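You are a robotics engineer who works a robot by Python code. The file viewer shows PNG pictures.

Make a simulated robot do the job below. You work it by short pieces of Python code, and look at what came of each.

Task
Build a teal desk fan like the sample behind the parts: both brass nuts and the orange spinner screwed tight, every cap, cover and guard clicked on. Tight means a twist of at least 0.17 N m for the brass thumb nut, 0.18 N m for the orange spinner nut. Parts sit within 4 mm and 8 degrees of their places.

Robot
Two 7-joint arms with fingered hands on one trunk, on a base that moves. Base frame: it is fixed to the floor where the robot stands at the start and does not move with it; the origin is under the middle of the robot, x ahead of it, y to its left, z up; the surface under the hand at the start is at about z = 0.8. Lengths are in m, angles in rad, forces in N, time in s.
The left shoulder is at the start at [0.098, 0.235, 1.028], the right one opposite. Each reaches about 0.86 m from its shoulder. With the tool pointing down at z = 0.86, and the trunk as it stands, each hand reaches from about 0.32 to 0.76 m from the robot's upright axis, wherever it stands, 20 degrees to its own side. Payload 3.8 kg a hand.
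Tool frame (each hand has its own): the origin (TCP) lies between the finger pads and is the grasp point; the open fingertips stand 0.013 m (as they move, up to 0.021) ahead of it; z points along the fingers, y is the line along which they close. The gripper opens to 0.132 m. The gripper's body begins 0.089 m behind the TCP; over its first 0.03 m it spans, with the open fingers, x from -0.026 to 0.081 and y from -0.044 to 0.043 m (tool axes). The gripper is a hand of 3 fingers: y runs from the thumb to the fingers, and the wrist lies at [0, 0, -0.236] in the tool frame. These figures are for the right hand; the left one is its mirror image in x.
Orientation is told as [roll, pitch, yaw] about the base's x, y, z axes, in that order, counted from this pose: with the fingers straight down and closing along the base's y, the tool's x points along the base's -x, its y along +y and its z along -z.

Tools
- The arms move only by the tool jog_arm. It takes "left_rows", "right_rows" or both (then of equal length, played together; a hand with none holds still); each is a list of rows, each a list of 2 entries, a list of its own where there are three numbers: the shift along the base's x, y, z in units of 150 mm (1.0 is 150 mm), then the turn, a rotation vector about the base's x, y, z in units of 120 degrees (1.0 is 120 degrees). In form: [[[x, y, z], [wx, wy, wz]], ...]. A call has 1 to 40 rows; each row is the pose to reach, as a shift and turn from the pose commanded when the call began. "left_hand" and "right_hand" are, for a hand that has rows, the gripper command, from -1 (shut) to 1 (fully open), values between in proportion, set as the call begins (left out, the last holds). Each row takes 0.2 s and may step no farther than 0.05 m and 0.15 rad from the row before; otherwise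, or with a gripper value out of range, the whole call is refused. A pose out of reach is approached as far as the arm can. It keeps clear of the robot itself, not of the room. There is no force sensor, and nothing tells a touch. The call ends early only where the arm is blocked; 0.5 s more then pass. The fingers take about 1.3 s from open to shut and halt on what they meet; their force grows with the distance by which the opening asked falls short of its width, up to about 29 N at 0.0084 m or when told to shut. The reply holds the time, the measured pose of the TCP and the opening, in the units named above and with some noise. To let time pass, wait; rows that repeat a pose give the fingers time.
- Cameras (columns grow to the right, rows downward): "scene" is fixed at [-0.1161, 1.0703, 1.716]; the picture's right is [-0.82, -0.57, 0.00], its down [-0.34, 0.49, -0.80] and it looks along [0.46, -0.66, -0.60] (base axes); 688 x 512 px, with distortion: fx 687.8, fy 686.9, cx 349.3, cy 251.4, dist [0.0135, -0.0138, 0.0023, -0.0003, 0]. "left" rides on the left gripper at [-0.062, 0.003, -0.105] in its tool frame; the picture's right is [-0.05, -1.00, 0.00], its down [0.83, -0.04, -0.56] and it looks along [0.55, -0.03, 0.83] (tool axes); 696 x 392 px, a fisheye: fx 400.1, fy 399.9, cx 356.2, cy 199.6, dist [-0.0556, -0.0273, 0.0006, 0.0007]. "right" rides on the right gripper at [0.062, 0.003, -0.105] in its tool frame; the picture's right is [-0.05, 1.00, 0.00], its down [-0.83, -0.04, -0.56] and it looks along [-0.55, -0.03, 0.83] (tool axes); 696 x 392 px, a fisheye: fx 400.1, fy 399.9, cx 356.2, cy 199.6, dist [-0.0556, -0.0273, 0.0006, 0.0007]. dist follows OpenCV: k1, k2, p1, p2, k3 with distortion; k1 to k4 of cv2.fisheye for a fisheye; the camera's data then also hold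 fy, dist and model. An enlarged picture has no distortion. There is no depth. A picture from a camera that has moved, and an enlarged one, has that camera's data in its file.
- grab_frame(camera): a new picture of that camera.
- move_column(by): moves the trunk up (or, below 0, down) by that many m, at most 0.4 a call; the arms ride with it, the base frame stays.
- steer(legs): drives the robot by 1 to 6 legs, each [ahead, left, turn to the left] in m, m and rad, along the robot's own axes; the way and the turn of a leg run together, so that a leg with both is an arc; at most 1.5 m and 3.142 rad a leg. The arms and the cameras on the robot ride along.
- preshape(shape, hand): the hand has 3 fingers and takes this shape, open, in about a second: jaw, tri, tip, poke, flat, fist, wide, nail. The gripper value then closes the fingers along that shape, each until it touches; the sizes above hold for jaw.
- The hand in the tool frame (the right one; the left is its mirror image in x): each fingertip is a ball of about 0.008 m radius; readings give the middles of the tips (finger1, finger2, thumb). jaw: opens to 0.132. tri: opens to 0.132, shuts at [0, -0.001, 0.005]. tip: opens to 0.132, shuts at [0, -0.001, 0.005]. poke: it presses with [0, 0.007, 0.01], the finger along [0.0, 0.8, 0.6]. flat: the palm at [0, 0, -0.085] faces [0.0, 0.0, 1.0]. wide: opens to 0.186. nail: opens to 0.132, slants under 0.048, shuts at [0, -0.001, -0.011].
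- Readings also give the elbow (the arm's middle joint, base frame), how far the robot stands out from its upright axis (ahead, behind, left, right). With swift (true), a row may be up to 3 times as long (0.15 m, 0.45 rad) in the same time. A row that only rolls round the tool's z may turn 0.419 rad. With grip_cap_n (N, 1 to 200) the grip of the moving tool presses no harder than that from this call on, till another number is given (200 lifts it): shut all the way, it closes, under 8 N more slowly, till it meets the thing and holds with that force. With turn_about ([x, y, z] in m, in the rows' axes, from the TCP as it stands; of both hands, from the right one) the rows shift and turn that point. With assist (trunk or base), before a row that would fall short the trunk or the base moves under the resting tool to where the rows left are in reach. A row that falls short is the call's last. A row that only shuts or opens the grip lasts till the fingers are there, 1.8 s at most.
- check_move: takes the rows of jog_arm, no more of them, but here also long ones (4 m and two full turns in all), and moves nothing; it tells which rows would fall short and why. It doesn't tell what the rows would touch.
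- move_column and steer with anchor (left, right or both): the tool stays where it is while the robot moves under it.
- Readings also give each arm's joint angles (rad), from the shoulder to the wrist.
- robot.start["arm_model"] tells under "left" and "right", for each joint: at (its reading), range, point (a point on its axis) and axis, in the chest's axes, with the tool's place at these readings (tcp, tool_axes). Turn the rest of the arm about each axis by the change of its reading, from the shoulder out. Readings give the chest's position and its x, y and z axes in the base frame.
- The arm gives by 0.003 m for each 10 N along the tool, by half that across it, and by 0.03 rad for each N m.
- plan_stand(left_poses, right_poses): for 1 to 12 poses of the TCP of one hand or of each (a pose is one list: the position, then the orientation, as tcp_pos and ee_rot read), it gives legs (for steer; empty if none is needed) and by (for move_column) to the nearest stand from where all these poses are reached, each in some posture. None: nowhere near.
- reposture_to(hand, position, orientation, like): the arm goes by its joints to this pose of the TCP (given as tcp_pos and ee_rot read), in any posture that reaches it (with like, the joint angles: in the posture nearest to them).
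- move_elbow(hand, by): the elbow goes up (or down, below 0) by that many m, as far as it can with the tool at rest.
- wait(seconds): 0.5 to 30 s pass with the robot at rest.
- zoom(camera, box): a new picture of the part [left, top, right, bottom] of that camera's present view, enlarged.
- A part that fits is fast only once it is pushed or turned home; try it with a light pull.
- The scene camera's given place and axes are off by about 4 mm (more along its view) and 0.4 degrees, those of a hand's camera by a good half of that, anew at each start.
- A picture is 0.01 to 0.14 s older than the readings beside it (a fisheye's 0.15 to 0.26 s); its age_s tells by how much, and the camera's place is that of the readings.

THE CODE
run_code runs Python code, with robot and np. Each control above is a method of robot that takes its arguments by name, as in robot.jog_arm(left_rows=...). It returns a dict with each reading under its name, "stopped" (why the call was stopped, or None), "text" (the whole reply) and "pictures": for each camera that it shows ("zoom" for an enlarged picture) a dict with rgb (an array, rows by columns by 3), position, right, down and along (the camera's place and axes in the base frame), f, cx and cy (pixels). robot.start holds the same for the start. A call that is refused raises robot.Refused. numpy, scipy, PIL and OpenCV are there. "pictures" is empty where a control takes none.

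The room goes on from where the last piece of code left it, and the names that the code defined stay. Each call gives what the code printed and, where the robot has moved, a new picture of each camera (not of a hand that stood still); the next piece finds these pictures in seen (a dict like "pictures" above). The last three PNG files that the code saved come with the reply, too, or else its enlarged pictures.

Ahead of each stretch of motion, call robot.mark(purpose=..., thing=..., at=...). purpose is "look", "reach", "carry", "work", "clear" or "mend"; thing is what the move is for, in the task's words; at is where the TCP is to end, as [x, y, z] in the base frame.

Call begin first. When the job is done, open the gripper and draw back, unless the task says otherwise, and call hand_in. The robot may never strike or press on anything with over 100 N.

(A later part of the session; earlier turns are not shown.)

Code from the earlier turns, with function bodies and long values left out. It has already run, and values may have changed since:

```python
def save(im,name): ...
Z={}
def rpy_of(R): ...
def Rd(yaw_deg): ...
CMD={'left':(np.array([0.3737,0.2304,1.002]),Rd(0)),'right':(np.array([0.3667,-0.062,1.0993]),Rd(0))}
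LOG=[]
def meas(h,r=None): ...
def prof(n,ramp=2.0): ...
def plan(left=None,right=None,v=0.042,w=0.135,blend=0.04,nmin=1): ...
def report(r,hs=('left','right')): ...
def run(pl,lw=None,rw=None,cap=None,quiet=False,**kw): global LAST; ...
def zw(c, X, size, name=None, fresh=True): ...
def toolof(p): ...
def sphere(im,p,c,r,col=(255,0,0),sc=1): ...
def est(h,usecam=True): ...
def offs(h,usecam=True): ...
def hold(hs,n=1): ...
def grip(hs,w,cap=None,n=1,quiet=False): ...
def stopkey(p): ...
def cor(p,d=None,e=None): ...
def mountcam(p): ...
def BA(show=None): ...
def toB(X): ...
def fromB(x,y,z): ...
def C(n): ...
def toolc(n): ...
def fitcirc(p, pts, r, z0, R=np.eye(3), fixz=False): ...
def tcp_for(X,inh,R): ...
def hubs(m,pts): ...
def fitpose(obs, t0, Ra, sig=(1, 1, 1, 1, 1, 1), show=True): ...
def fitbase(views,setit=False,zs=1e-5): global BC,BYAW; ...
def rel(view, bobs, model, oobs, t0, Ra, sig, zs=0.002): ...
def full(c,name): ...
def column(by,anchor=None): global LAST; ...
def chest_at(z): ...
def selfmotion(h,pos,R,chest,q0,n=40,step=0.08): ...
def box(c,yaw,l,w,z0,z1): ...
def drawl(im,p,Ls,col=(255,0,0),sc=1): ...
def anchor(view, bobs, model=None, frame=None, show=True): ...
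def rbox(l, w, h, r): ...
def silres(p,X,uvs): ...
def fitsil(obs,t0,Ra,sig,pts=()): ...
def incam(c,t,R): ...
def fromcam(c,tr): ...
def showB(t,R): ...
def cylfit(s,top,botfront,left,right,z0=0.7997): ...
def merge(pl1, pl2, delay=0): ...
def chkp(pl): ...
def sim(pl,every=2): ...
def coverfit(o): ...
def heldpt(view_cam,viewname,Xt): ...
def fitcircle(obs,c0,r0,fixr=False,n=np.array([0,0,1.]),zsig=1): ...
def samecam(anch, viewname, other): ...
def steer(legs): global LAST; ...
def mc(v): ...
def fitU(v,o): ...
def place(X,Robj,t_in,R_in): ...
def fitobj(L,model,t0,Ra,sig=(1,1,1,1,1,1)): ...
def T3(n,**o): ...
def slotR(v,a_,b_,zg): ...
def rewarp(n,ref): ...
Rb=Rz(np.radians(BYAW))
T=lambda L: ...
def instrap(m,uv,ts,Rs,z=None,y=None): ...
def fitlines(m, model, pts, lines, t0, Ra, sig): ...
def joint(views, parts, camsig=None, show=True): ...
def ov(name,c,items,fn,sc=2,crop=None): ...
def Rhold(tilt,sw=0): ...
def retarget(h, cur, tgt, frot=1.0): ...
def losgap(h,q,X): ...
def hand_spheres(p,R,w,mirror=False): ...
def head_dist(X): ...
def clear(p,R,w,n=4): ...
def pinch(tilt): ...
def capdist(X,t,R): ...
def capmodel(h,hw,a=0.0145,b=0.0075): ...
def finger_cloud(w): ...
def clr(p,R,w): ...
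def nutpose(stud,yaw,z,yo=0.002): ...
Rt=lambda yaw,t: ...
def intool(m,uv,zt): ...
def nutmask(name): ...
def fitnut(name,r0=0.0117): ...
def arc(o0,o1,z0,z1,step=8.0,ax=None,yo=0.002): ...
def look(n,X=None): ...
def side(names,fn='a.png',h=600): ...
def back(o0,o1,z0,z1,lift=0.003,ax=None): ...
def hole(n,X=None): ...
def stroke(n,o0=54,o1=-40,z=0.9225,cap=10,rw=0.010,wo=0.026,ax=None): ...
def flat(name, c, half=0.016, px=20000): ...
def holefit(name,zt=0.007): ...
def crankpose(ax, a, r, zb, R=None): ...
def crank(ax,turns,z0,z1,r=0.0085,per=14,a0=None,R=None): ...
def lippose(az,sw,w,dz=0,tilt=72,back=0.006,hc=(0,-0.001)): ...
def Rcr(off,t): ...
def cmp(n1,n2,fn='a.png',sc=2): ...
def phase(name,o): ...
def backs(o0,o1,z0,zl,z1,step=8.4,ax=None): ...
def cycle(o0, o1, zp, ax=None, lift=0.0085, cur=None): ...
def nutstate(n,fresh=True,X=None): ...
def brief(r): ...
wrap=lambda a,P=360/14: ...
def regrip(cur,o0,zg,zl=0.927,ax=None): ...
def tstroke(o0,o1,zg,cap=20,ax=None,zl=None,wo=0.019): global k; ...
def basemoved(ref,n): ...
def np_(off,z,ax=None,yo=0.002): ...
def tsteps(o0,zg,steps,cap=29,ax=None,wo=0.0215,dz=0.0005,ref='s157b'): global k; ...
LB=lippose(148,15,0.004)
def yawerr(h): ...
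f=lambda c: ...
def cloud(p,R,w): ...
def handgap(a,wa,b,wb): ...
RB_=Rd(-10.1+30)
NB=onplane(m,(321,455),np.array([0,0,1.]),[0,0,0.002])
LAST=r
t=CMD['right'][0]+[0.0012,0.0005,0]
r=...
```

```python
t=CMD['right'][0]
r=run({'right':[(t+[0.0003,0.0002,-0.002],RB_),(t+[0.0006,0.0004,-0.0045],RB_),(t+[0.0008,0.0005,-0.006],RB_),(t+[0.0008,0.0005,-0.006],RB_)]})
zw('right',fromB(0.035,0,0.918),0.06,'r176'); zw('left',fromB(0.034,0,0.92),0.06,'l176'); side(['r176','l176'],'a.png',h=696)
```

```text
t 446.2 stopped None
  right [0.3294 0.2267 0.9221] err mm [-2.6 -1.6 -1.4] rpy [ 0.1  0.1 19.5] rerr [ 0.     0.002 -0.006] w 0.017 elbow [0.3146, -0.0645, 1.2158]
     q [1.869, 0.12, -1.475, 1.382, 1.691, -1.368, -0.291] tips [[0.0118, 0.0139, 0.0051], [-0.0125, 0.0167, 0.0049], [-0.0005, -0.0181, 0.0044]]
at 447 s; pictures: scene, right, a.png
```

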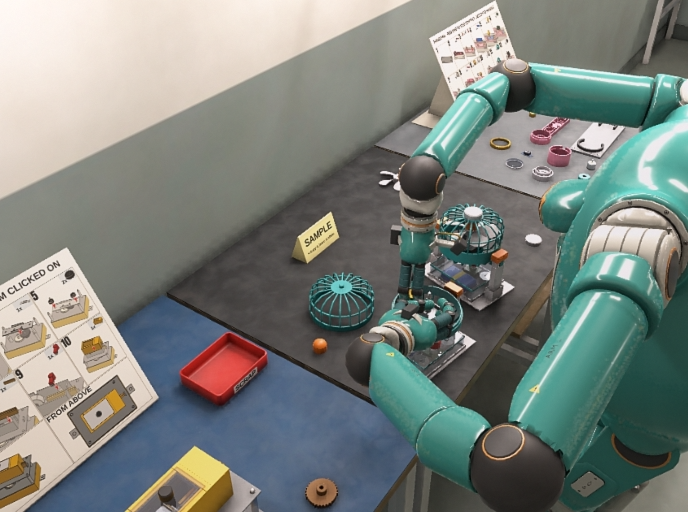

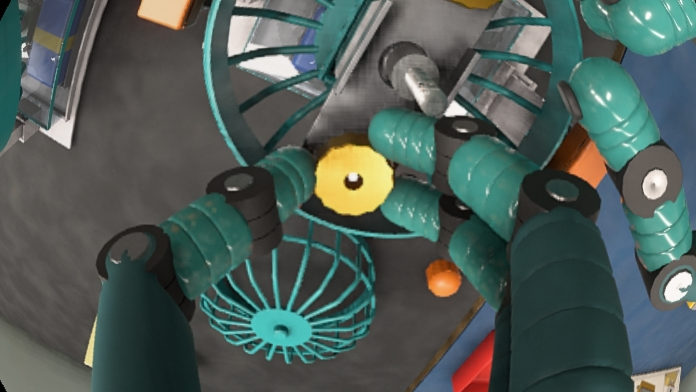

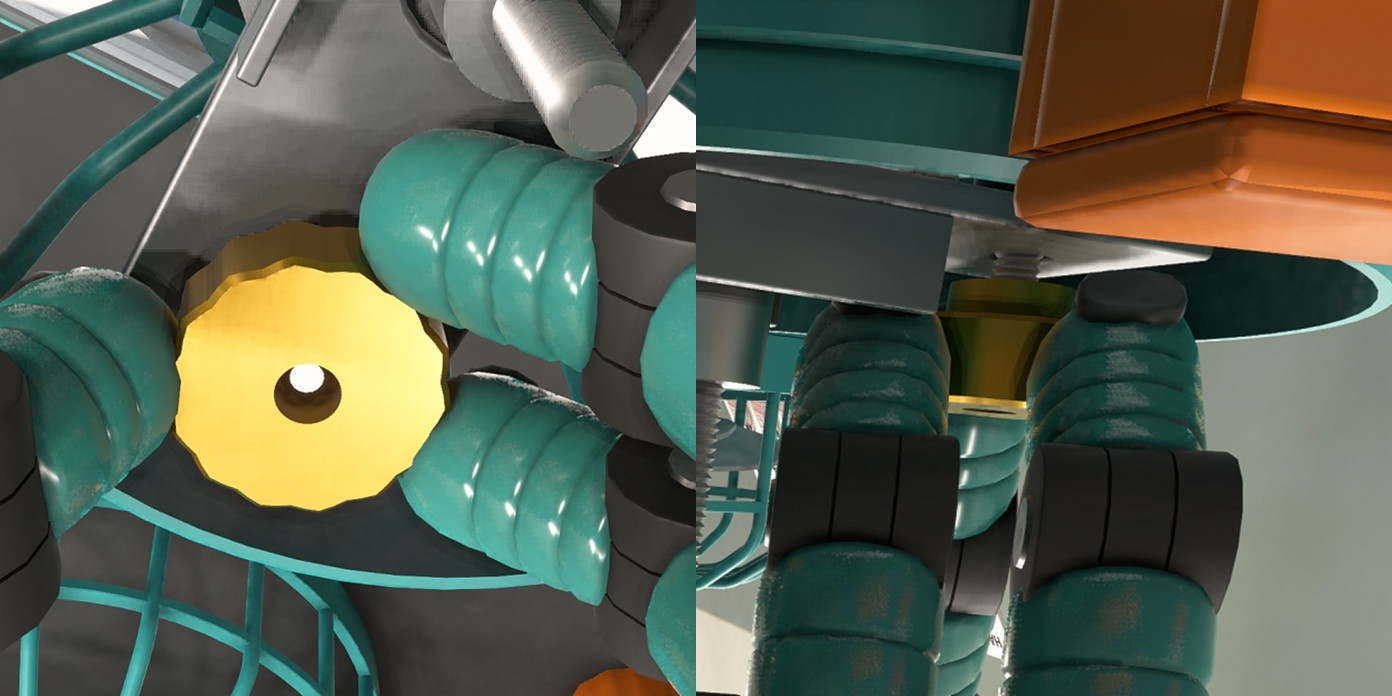

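```python
XO=0.0; YO=0.0022
AX=CMD['right'][0]+RB_@NB+Rb@[0.001,0,0]+[-0.0005,-0.0008,0]; AX[2]=0; print(AX)
NX=fromB(0.036,0,0.916)
LBc=(LB[0]+[0.001,-0.0005,-0.0022],LB[1])
robot.mark(purpose='reach',thing='brass thumb nut',at=np_(40,0.924,yo=YO)[0].tolist())
pl=merge({'right':[CMD['right'],np_(32,0.926,yo=YO),np_(37,0.930,yo=YO),np_(40,0.931,yo=YO)]},plan(left=[LBc],v=0.008),delay=1)
r=run(pl,rw=0.022,cap=40)
s=nutstate('n177'); zw('left',fromB(-0.02,0.02,0.915),0.10,'l177'); zw('right',fromB(-0.045,0.03,0.912),0.06,'r177'); side(['n177','l177'],'a.png',h=696); save(Z['r177']['rgb'],'b.png')
```

```text
[0.3336 0.2291 0.    ]
t 448.9 stopped None
  right [0.3316 0.2269 0.9301] err mm [-3.1 -0.3 -0.9] rpy [ 0.1  0.1 29.7] rerr [ 0.001  0.002 -0.004] w 0.0219 elbow [0.3142, -0.0672, 1.2157]
     q [1.869, 0.129, -1.454, 1.381, 1.689, -1.389, -0.476] tips [[0.0122, 0.0187, 0.0051], [-0.0122, 0.0183, 0.0043], [0.0004, -0.0202, 0.0045]]
  left [0.2658 0.2717 0.9284] err mm [-0.4  0.1  1.6] rpy [-0.3 71.8 94.4] rerr [ 0.003 -0.001 -0.004] w 0.0043 elbow [-0.0031, 0.6167, 1.0966]
     q [-0.068, 1.365, -0.241, 2.066, -0.585, 0.902, -0.138] tips [[-0.012, 0.0101, 0.005], [0.0122, 0.01, 0.0045], [-0.0006, -0.0112, 0.0046]]
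n177 nut in tool [-1.4  1.9 13.5] depth 3.08 phase 8.1 amp 0.24 R 11.77 cw angle mod 25.7 4.1
at 449 s; pictures: scene, right, left, a.png, b.png
```

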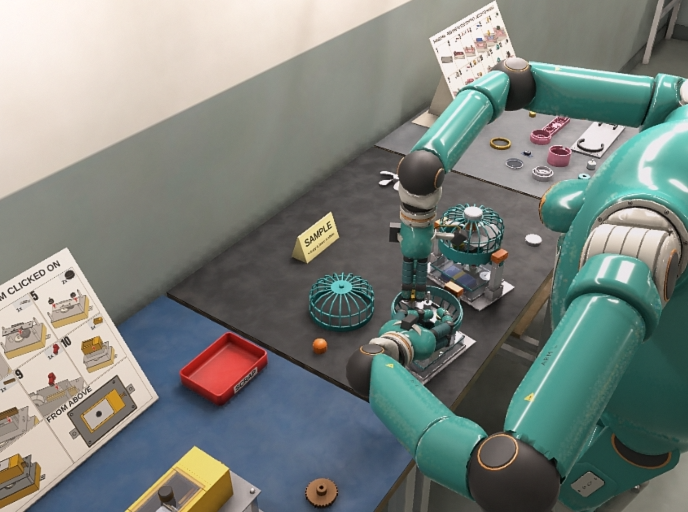

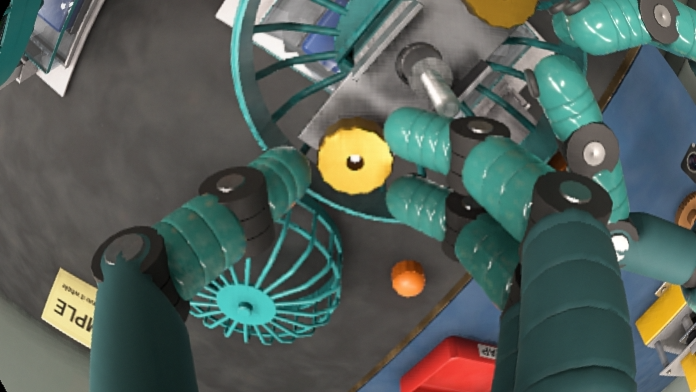

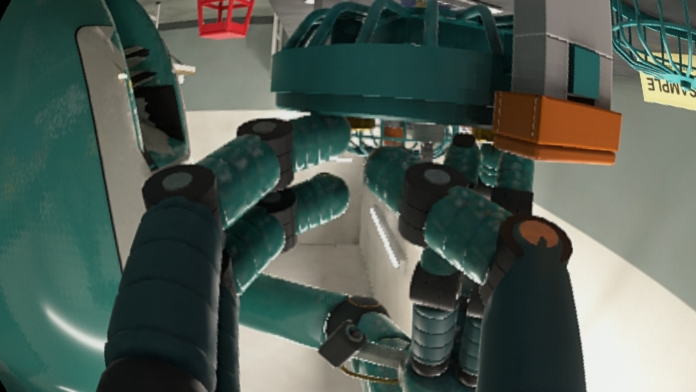

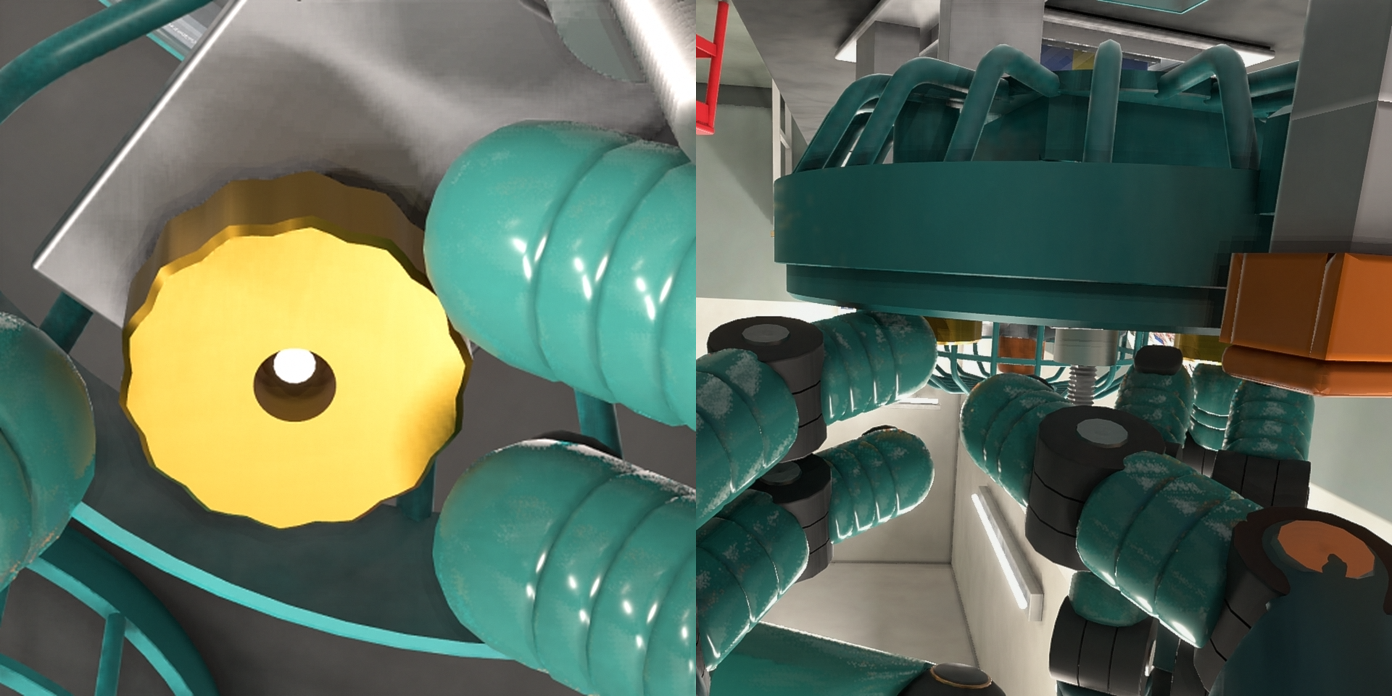

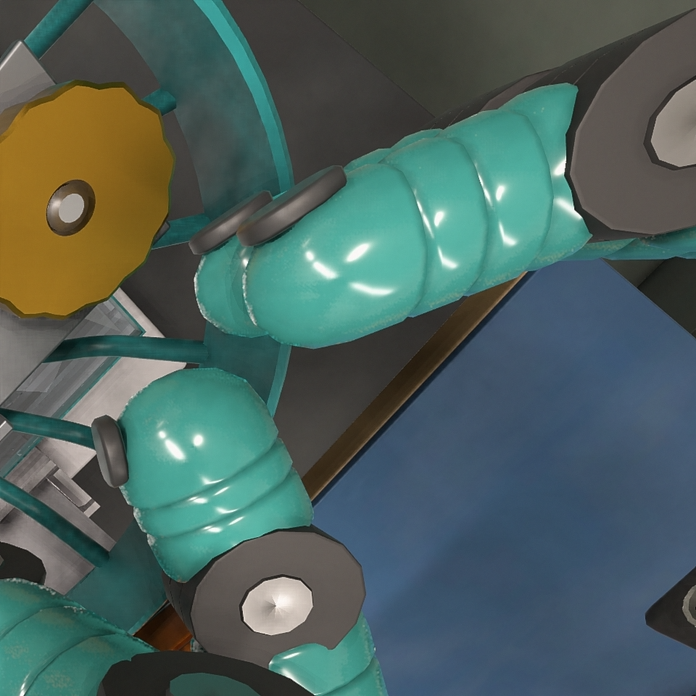

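```python
AX=AX+Rd(30)@[-0.0012,-0.0002,0]
robot.mark(purpose='work',thing='brass thumb nut',at=np_(-58,0.921,yo=YO)[0].tolist())
zp=0.9225; sf=prof(9,1.0)[0]
rows=[np_(40,0.929,yo=YO),np_(40,0.9255,yo=YO),np_(40,zp+0.0005,yo=YO)]+[np_(40-98*u,zp-0.0002*u,yo=YO) for u in sf]
r=run({'right':rows+cycle(40,-58,zp-0.0002)},rw=0.015,swift=True); report(r,['left'])
prev=nutstate('n178'); print('slip',wrap(prev[2]-4.1-196)); save(Z['n178']['rgb'],'a.png')
```

```text
t 455.4 stopped None
  right [0.3295 0.2274 0.9225] err mm [-3.2 -1.4  0.4] rpy [  0.1  -0.1 -68.2] rerr [-0.001 -0.001 -0.002] w 0.0168 elbow [0.3165, -0.0642, 1.2262]
     q [1.915, 0.129, -1.518, 1.391, 1.735, -1.328, 1.243] tips [[0.0121, 0.0187, 0.0064], [-0.0122, 0.0142, 0.005], [0.0, -0.0172, 0.0038]]
t 455.4 stopped None
  left [0.2658 0.2717 0.9288] err mm [-0.4  0.1  2. ] rpy [-0.3 71.8 94.1] rerr [ 0.003 -0.002 -0.009] w 0.0045 elbow [-0.0068, 0.6169, 1.1031]
     q [-0.073, 1.37, -0.232, 2.073, -0.581, 0.901, -0.138] tips [[-0.012, 0.0101, 0.005], [0.0122, 0.01, 0.0045], [-0.0006, -0.0112, 0.0046]]
n178 nut in tool [4.5 1.7 5.4] depth 2.66 phase -3.9 amp 0.26 R 11.78 cw angle mod 25.7 13.0
slip -7.148555279314326
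at 455 s; pictures: scene, right, a.png
```

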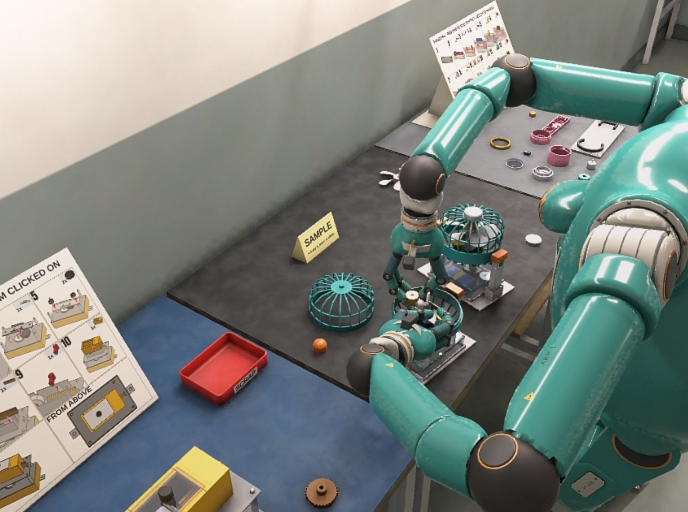

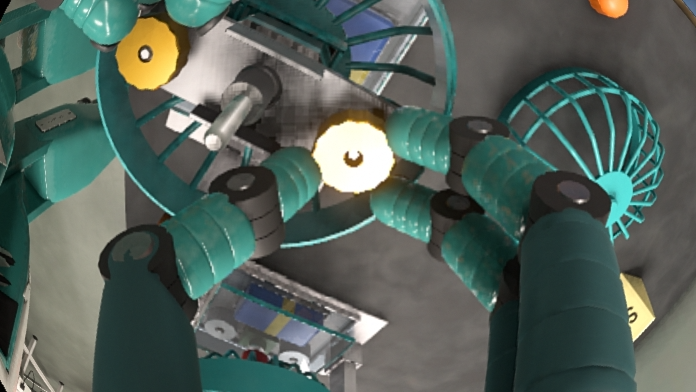

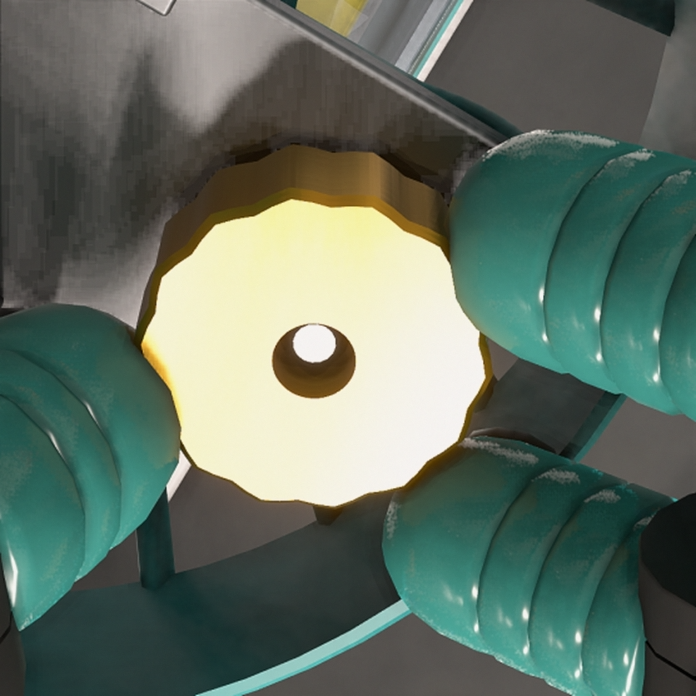

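```python
AX=AX+[-0.0006,0.002,0]; zp=0.9220; k=179
for i in range(4):
    r=run({'right':cycle(40,-58,zp)+cycle(40,-58,zp-0.0002)},swift=True,quiet=True); brief(r); zp-=0.00033
    s=nutstate('n%d'%k); k+=1
    if s is None: break
    slip=wrap(s[2]-prev[2]-196); print('slip',round(slip,1),'sank',round((prev[1]-s[1])*1000,2)); ok=prev[1]-s[1]>0.0002; prev=s
    d=s[0][:2]-[0,YO]
    if np.linalg.norm(d)>0.0015: AX=AX+0.3*Rd(-68)@np.r_[d,0]
    if not ok or r['stopped']: break
side(['n%d'%(k-2),'n%d'%(k-1)],'a.png',h=696)
```

```text
t 463.2 None errR [ 0.6 -4.9  0.8] errL [-0.5  0.4  1.7] w 0.0153 0.0041
n179 nut in tool [6.4 1.4 5.9] depth 2.47 phase 6.0 amp 0.25 R 11.88 cw angle mod 25.7 22.7
slip -6.3 sank 0.2
at 463 s; pictures: scene, a.png
```

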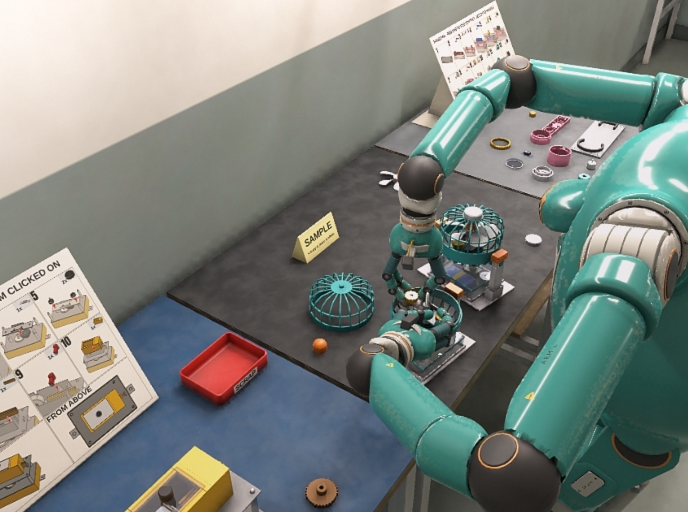

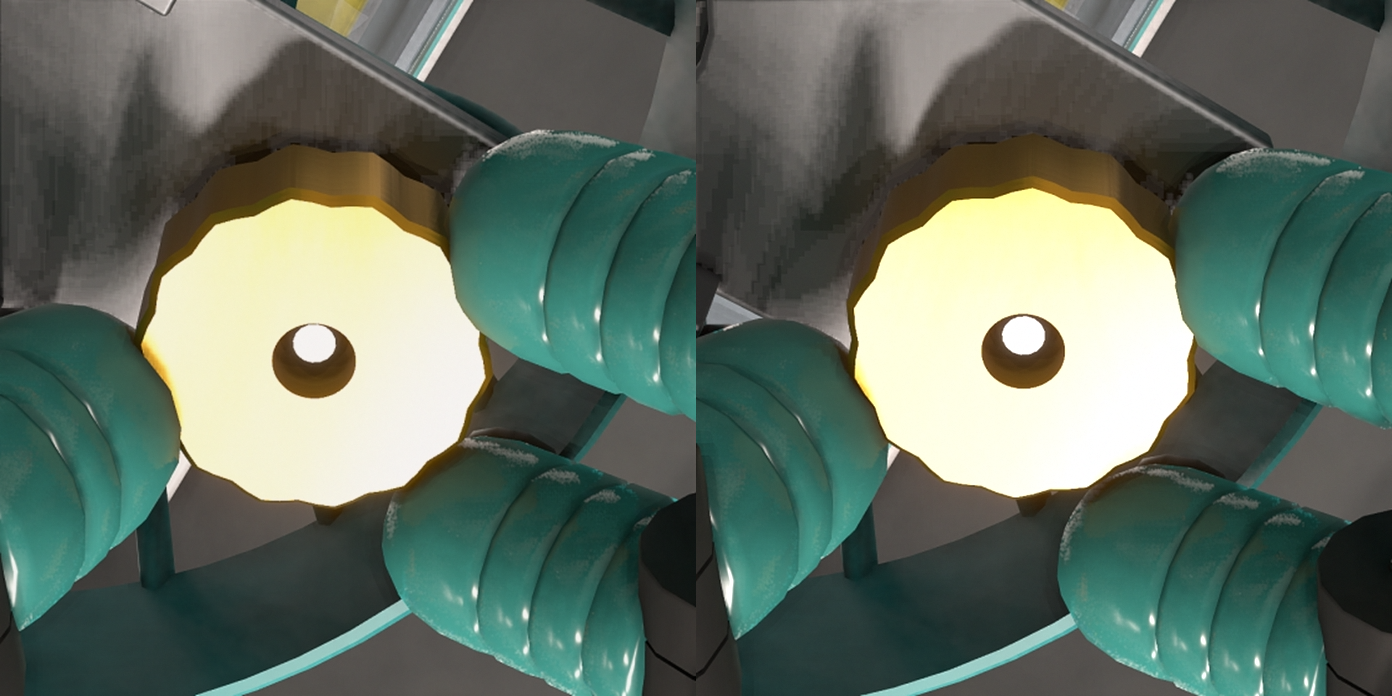

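```python
zw('scene',fromB(0.018,0,0.93),0.08,'s179'); zw('right',fromB(0.005,-0.005,0.935),0.05,'r179'); side(['r179','s179'],'a.png',h=696); report(LAST)
p,R=est('right'); print(clr(p,R,0.015), toB(p))
for L,c in LOG[-3:]: print(L['t'],L['chest position'],L['right_joint angles'])
```

```text
t 463.2 stopped None
  left [0.2657 0.272  0.9285] err mm [-0.5  0.4  1.7] rpy [-0.1 71.7 94.3] rerr [ 0.005  0.    -0.009] w 0.0041 elbow [-0.0055, 0.617, 1.0993]
     q [-0.072, 1.368, -0.237, 2.066, -0.583, 0.904, -0.138] tips [[-0.012, 0.0101, 0.005], [0.0122, 0.01, 0.0045], [-0.0006, -0.0112, 0.0046]]
  right [0.3327 0.2259 0.9224] err mm [ 0.6 -4.9  0.8] rpy [  0.   -0.5 -68.1] rerr [-0.007 -0.003  0.001] w 0.0153 elbow [0.3143, -0.0611, 1.2255]
     q [1.899, 0.12, -1.51, 1.374, 1.724, -1.344, 1.23] tips [[0.0121, 0.0187, 0.0064], [-0.0121, 0.0119, 0.0039], [0.0001, -0.0174, 0.0047]]
(np.float64(-0.4), 'f-nail', 'lip') [ 0.0383 -0.0041  0.9224]
448.9 [-0.032, 0.0588, 1.1784] [1.869, 0.129, -1.454, 1.381, 1.689, -1.389, -0.476]
455.4 [-0.0302, 0.0584, 1.1768] [1.915, 0.129, -1.518, 1.391, 1.735, -1.328, 1.243]
463.2 [-0.031, 0.0575, 1.1786] [1.899, 0.12, -1.51, 1.374, 1.724, -1.344, 1.23]
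at 463 s; pictures: a.png
```

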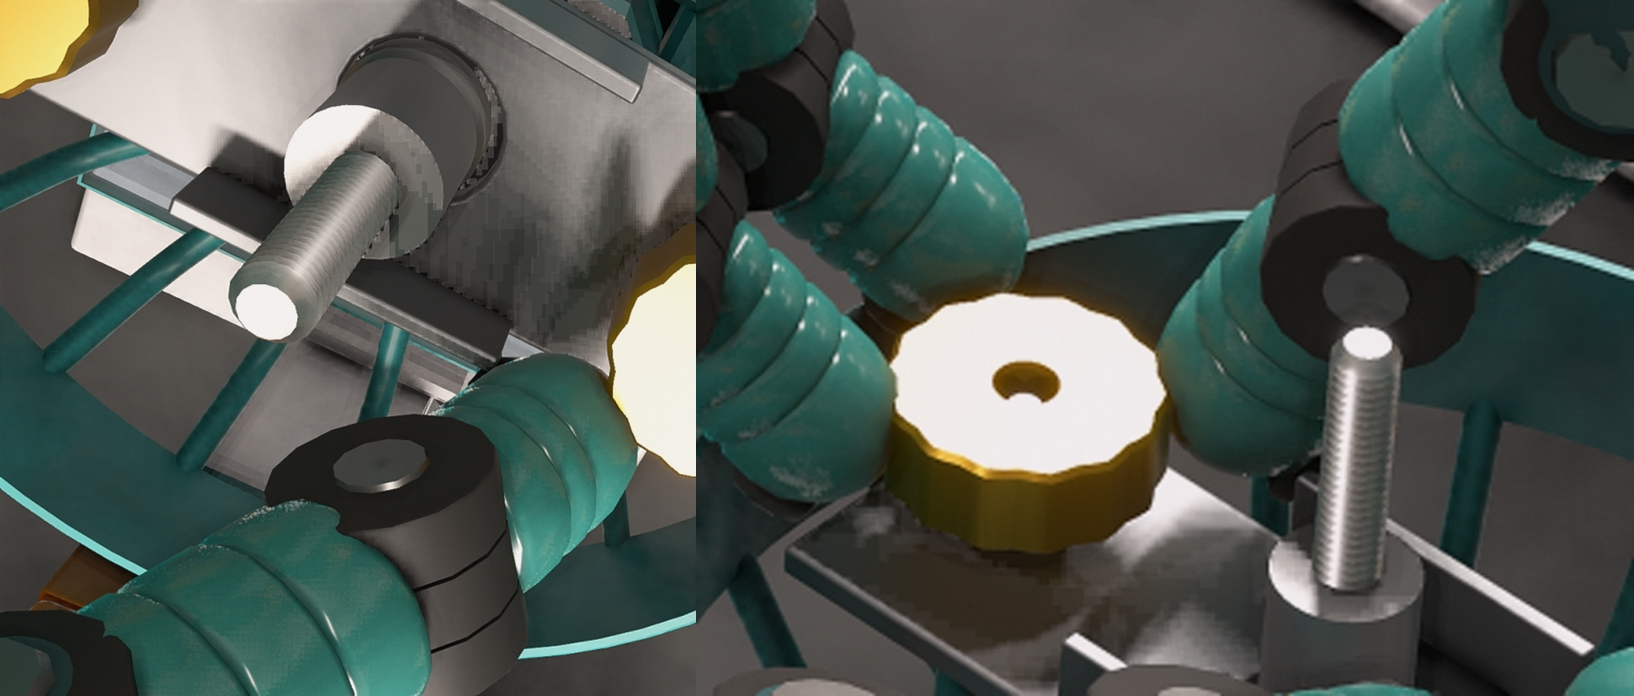

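```python
AX=np.array([0.3336,0.2291,0])+Rd(30)@[-0.0012,-0.0002,0]+[-0.0003,0.0006,0]; zp=0.9248
r=run({'right':[np_(-54,0.9235,yo=YO)]+cycle(40,-54,zp,cur=-52)},rw=0.013,swift=True); s=nutstate('n180'); print('slip',wrap(s[2]-prev[2]-94),'sank',prev[1]-s[1]); prev=s
zw('scene',fromB(0.03,0,0.92),0.08,'s180'); side(['n180','s180'],'a.png',h=696)
```

```text
t 467.6 stopped None
  right [0.3297 0.228  0.9289] err mm [-2.8 -1.2  4.3] rpy [  0.5   0.4 -63.9] rerr [ 0.01  -0.005  0.003] w 0.013 elbow [0.3134, -0.0677, 1.2244]
     q [1.904, 0.133, -1.491, 1.395, 1.719, -1.346, 1.169] tips [[0.0125, 0.0145, 0.0064], [-0.0121, 0.0119, 0.0039], [0.0006, -0.0158, 0.0042]]
n180 nut in tool [-1.3  4.  17.3] depth 2.38 phase -12.1 amp 0.25 R 11.69 cw angle mod 25.7 0.4
slip 12.310338487520877 sank 8.886531753952293e-05
at 468 s; pictures: scene, right, a.png
```

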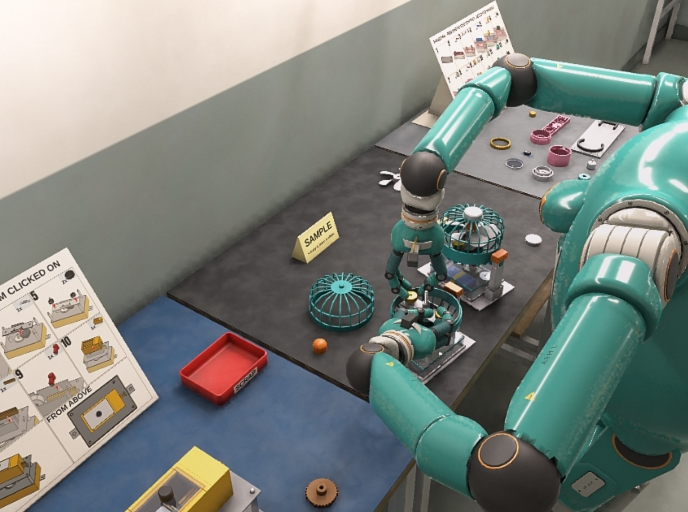

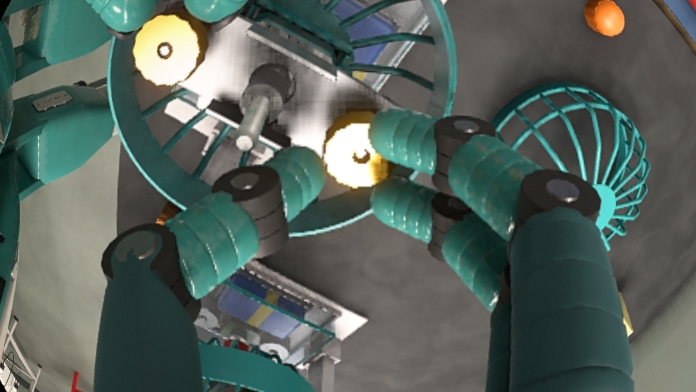

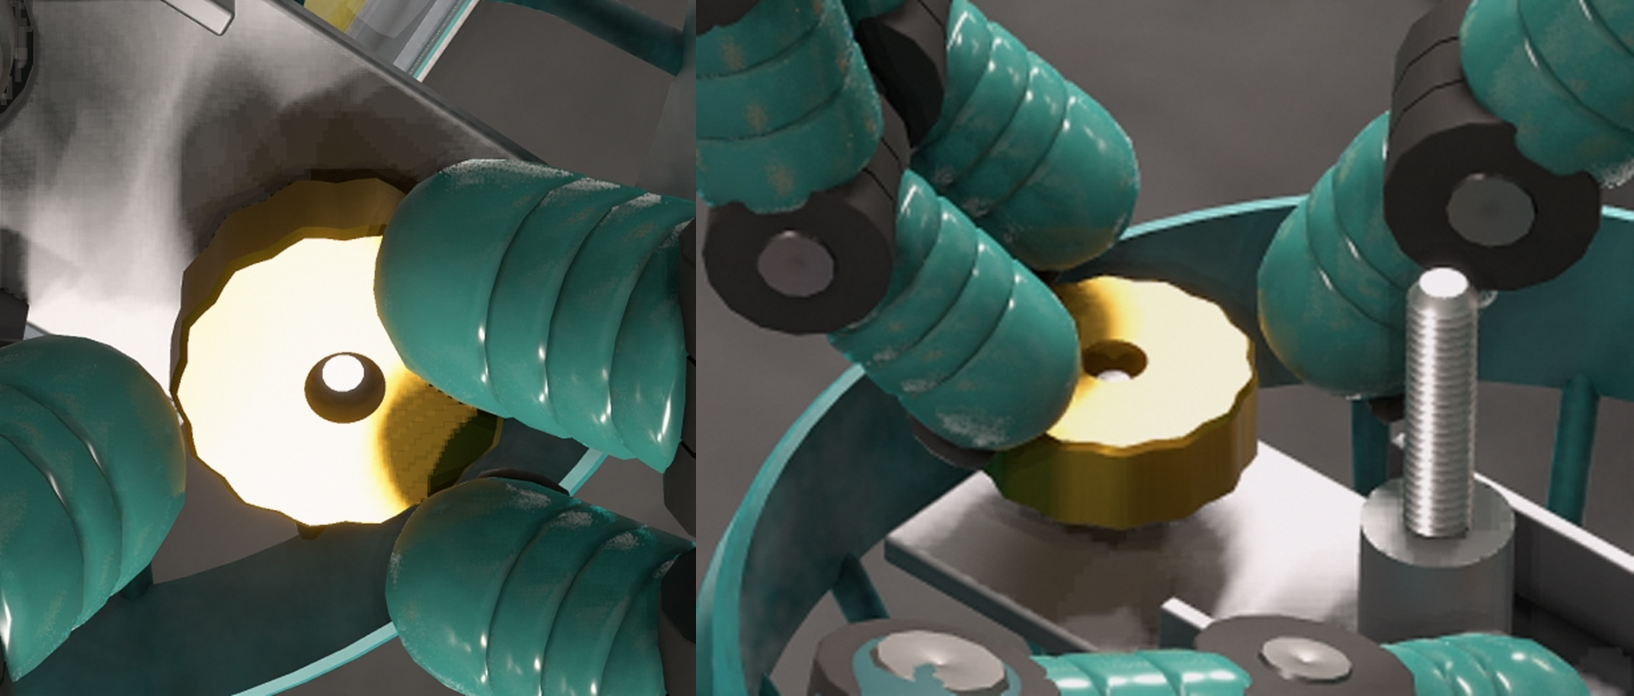

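```python
LBc=(LBc[0]+[0,0,-0.0015],LBc[1]); zp=0.9222
rows=cycle(40,-35,zp,cur=-54,lift=0.0105)+cycle(40,-35,zp-0.0002)
r=run({'right':rows,'left':[LBc]*len(rows)},rw=0.0155,swift=True,quiet=True); brief(r); s=nutstate('n181'); print('slip',wrap(s[2]-prev[2]-150),'sank',prev[1]-s[1]); prev=s
zw('scene',fromB(0.03,0,0.92),0.08,'s181'); side(['n181','s181'],'a.png',h=696)
```

```text
t 474.3 None errR [-4.2  0.8  0.8] errL [0.1 0.8 2.1] w 0.0156 0.0038
n181 nut in tool [-0.9  1.5  6. ] depth 1.88 phase -3.7 amp 0.23 R 11.69 cw angle mod 25.7 15.9
slip -5.94834783875368 sank 0.000492854857036714
at 474 s; pictures: scene, right, left, a.png
```

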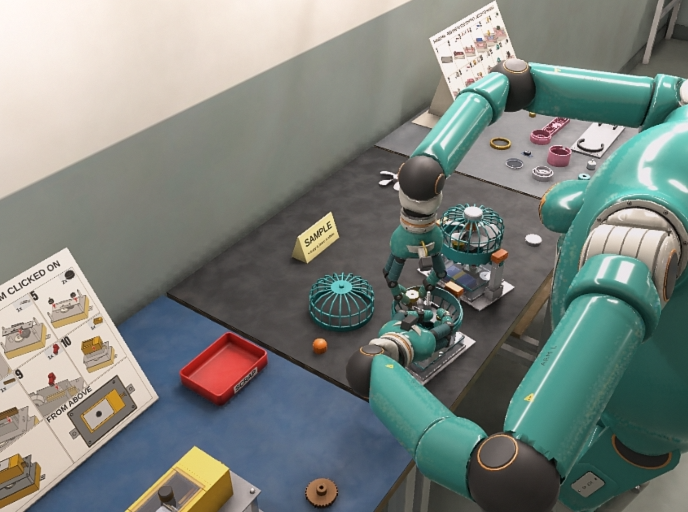

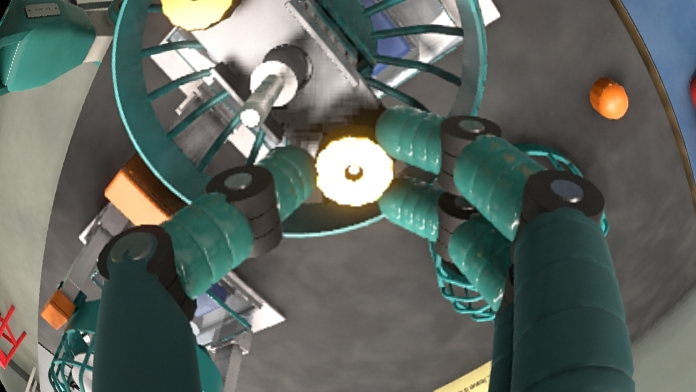

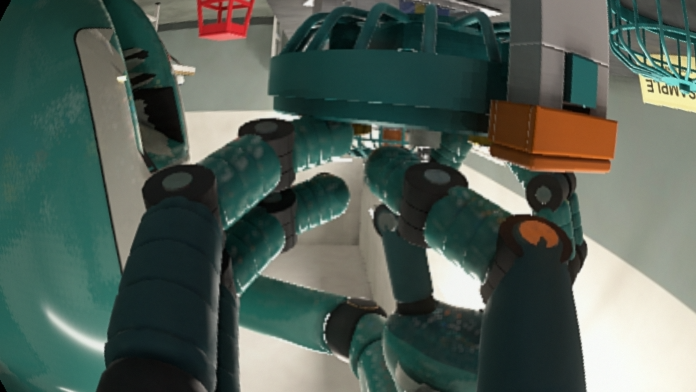

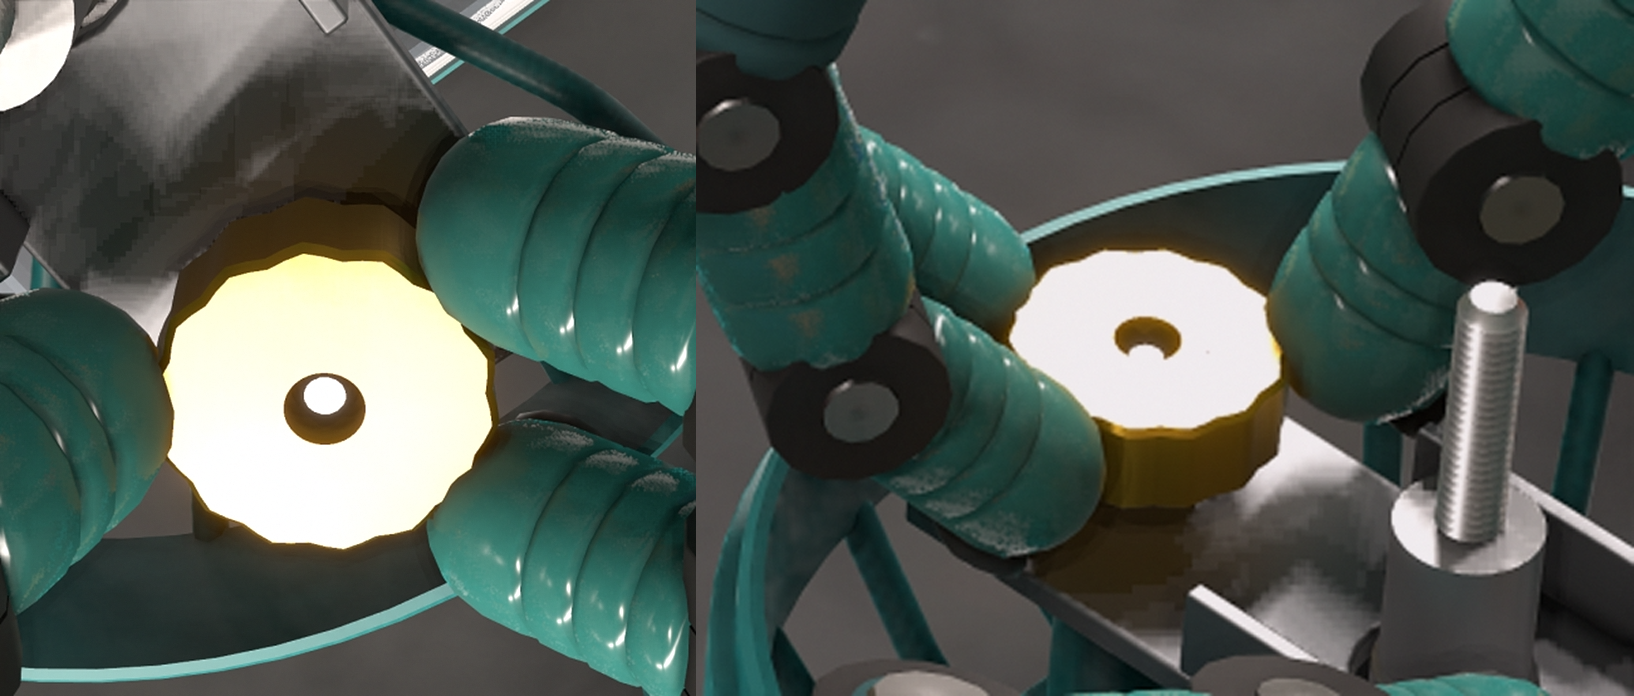

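```python
zp=0.9217; k=182; low=0
for i in range(7):
    r=run({'right':cycle(40,-35,zp)+cycle(40,-35,zp-0.00012)},swift=True,quiet=True); brief(r); zp-=0.00028
    s=nutstate('n%d'%k); k+=1
    if s is None: break
    slip=wrap(s[2]-prev[2]-150); sank=prev[1]-s[1]; print('slip',round(slip,1),'sank',round(sank*1000,2)); prev=s
    e=meas('right')[0]-CMD['right'][0]-[-0.003,0,0]
    low=low+1 if sank<0.00015 else 0
    if s[1]<0.0004 or low>=2 or sank<0.00005 or np.linalg.norm(e[:2])>0.0035 or s[0][2]>0.0125 or r['stopped']: break
zw('scene',fromB(0.03,0,0.92),0.08,'s182'); side(['n%d'%(k-1),'s182'],'a.png',h=696)
```

```text
t 480.8 None errR [-1.9 -0.9  0.4] errL [0.2 0.5 2.3] w 0.0157 0.0051
n182 nut in tool [-0.4  1.6  5.8] depth 1.69 phase 4.1 amp 0.22 R 11.77 cw angle mod 25.7 23.8
slip 12.2 sank 0.2
t 487.5 None errR [-4.  -0.9  0.2] errL [-0.3  0.8  1.8] w 0.0162 0.0045
n183 nut in tool [-3.3  0.9  3.5] depth 1.44 phase 6.7 amp 0.24 R 11.71 cw angle mod 25.7 24.2
slip 4.7 sank 0.24
t 494.0 None errR [-1.9  0.8  0.6] errL [-0.2  0.7  1.7] w 0.0162 0.0045
n184 nut in tool [-2.7  1.1  2.8] depth 1.44 phase 6.0 amp 0.23 R 11.61 cw angle mod 25.7 24.5
slip 4.6 sank 0.01
at 494 s; pictures: scene, a.png
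```

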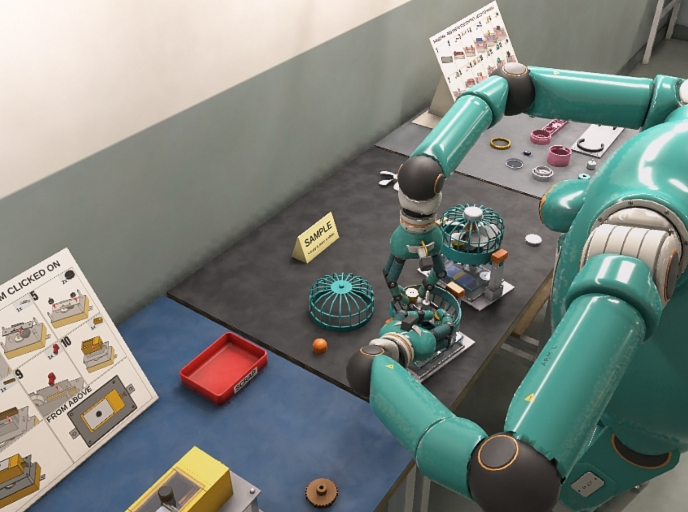

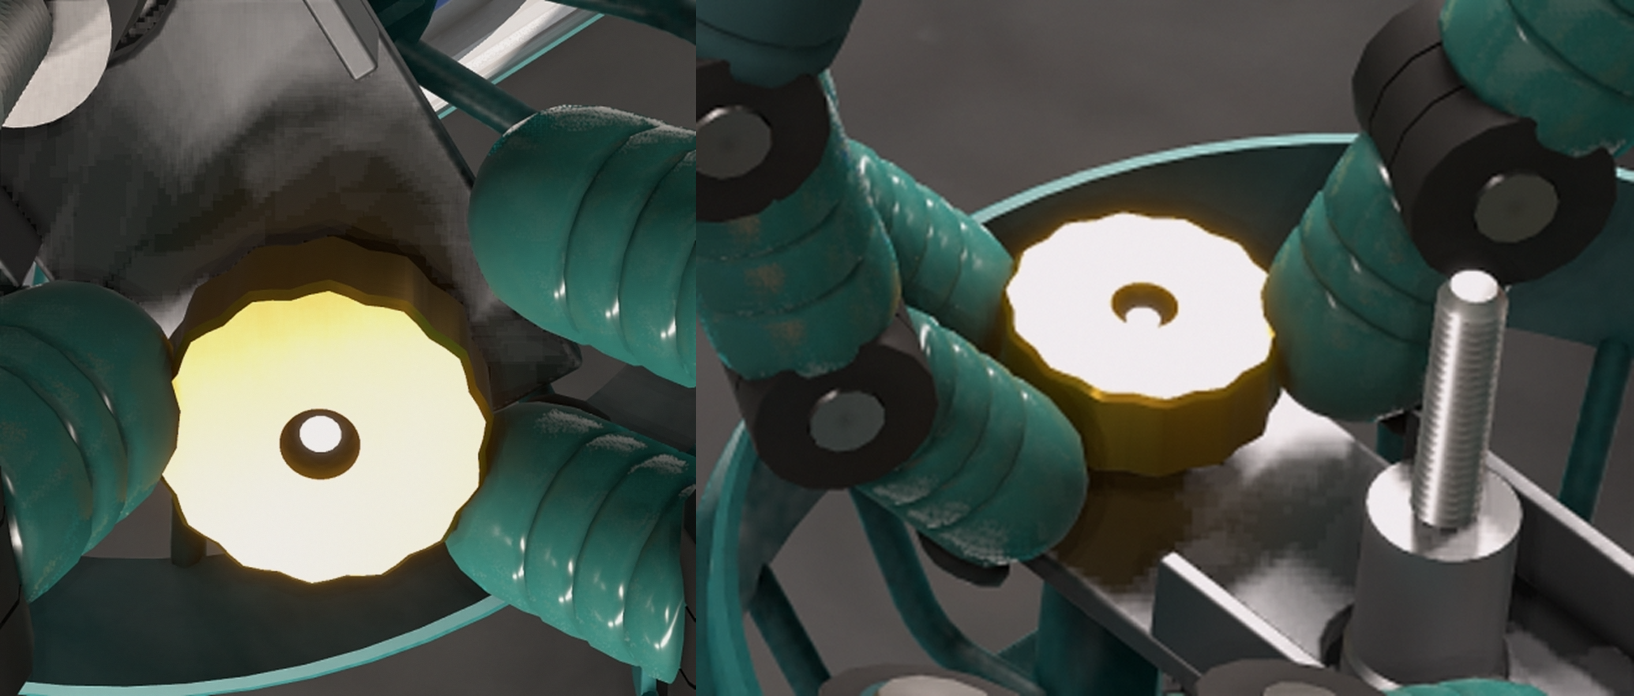

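```python
LBc=(LBc[0]+[0,0,0.0015],LBc[1])
def qstroke(o0,o1,zg,cap=10,wo=0.0215,left=None,lift=0.006):
    global k
    cur=np.degrees(rpy_of(CMD['right'][1])[2])+10.1; sb=prof(max(3,int(np.ceil(abs(o0-cur)/17))+1),1.0)[0]
    rows=[np_(cur,CMD['right'][0][2]+0.002,yo=YO)]+[np_(cur+(o0-cur)*u,zg+(lift if u<0.75 else lift*0.6 if u<1 else lift*0.2),yo=YO) for u in sb]+[np_(o0,zg,yo=YO)]
    pl={'right':rows}
    if left is not None: pl['left']=[left]*len(rows)
    r=run(pl,rw=wo,swift=True,quiet=True)
    if r['stopped']: return None
    sf=prof(int(np.ceil(abs(o0-o1)/13))+1,1.0)[0]
    r=run({'right':[np_(o0,zg,yo=YO)]+[np_(o0+(o1-o0)*u,zg-0.0002*u,yo=YO) for u in sf]},rw=0.0,cap=cap,swift=True,quiet=True); brief(r)
    s=nutstate('n%d'%k); k+=1; return s
zg=0.9205
for i in range(2):
    s=qstroke(39,-33,zg,left=LBc if i==0 else None); zg-=0.00012
    if s is None: break
    print('slip',round(wrap(s[2]-prev[2]-72),1),'sank',round((prev[1]-s[1])*1000,2)); prev=s
    if abs(s[0][0])>0.0035 or s[0][2]>0.0095: break
zw('scene',fromB(0.03,0,0.92),0.08,'s186'); side(['n%d'%(k-1),'s186'],'a.png',h=696)
```

```text
t 498.5 None errR [-0.4 -3.9  0.8] errL [-1.2 -1.6  0.6] w 0.0113 0.0041
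n185 nut in tool [7.4 0.8 6. ] depth 1.36 phase 2.3 amp 0.26 R 11.8 cw angle mod 25.7 19.6
slip 0.2 sank 0.07
at 498 s; pictures: scene, right, a.png
```

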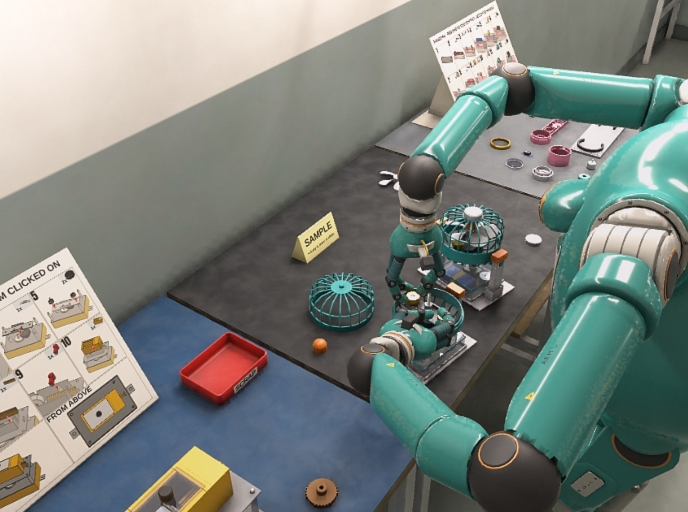

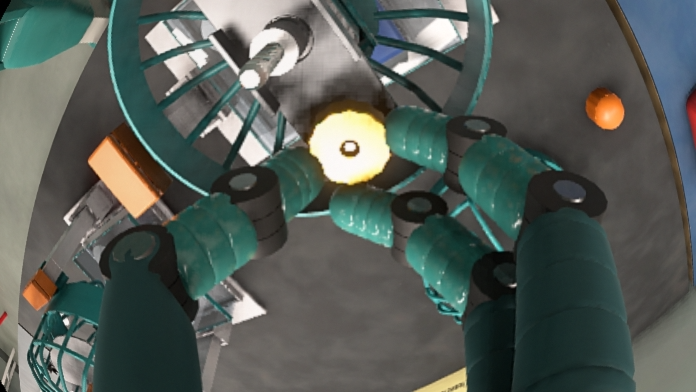

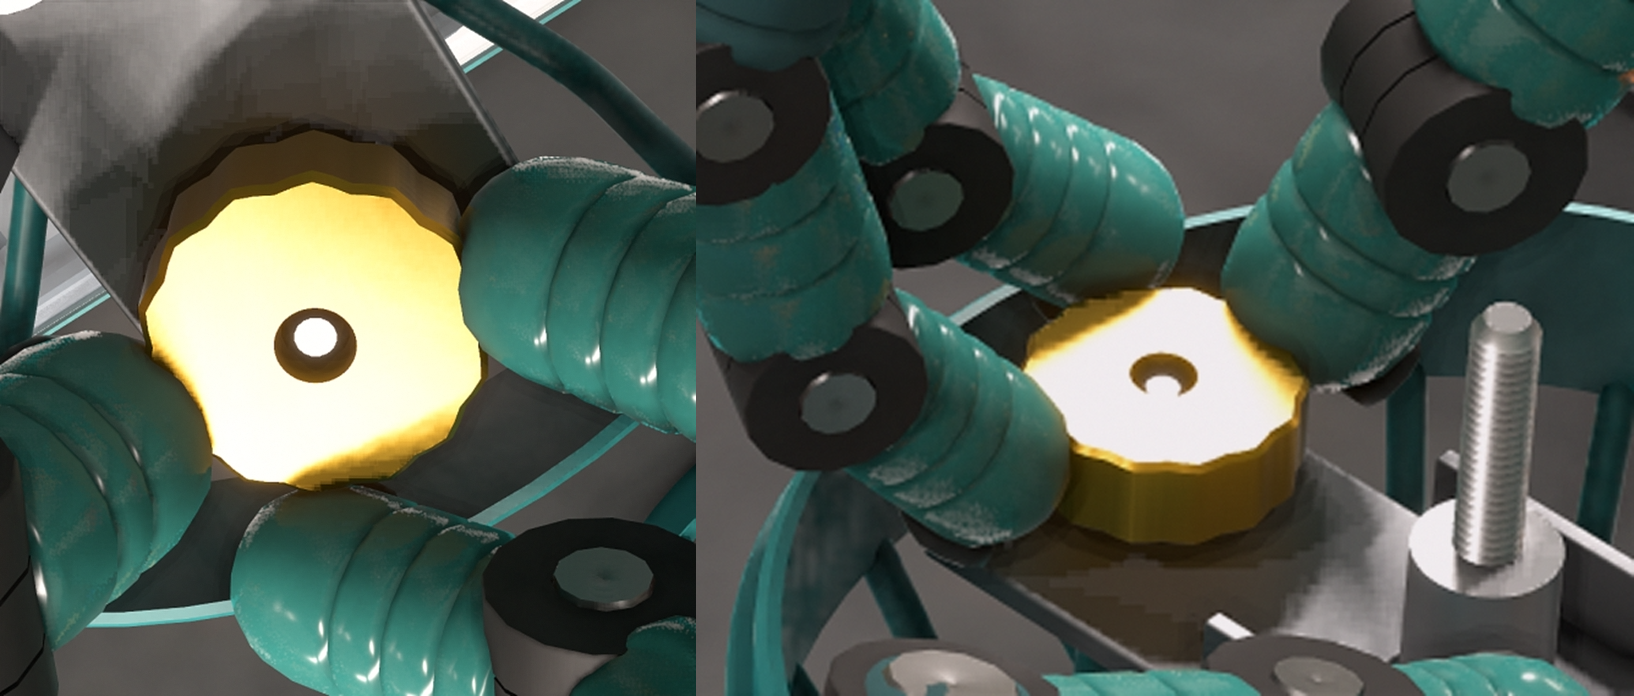

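```python
def hstroke(o0,o1,zp,wo=0.021,wc=0.0152,zl=None):
    global k
    cur=np.degrees(rpy_of(CMD['right'][1])[2])+10.1; sb=prof(max(3,int(np.ceil(abs(o0-cur)/17))+1),1.0)[0]; zl=zl or zp+0.0085
    r=run({'right':[np_(cur,CMD['right'][0][2]+0.003,yo=YO)]+[np_(cur+(o0-cur)*u,zl,yo=YO) for u in sb]},rw=wo,cap=40,swift=True,quiet=True)
    if r['stopped']: return None
    if HOV: nutstate('n%dh'%k)
    sf=prof(int(np.ceil(abs(o0-o1)/13))+1,1.0)[0]
    r=run({'right':[np_(o0,zl-0.003,yo=YO),np_(o0,zp+0.001,yo=YO)]+[np_(o0+(o1-o0)*u,zp-0.0002*u,yo=YO) for u in sf]},rw=wc,swift=True,quiet=True); brief(r)
    s=nutstate('n%d'%k); k+=1; return s
HOV=True; zp=0.9215
for i in range(2):
    s=hstroke(39,-33,zp); zp-=0.00012
    if s is None: break
    print('slip',round(wrap(s[2]-prev[2]-72),1),'sank',round((prev[1]-s[1])*1000,2)); prev=s
    if abs(s[0][0])>0.0035 or s[0][2]>0.0115: break
zw('scene',fromB(0.03,0,0.92),0.08,'s187'); side(['n%d'%(k-1),'s187'],'a.png',h=696)
```

```text
n186h nut in tool [ 4.9  4.2 12.1] depth 1.32 phase -3.7 amp 0.23 R 11.81 cw angle mod 25.7 19.1
t 502.6 None errR [-1.2 -0.6  4.4] errL [-0.9 -0.4  1.5] w 0.0138 0.004
n186 nofit ValueError('min() iterable argument is empty')
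at 503 s; pictures: scene, right, a.png
```

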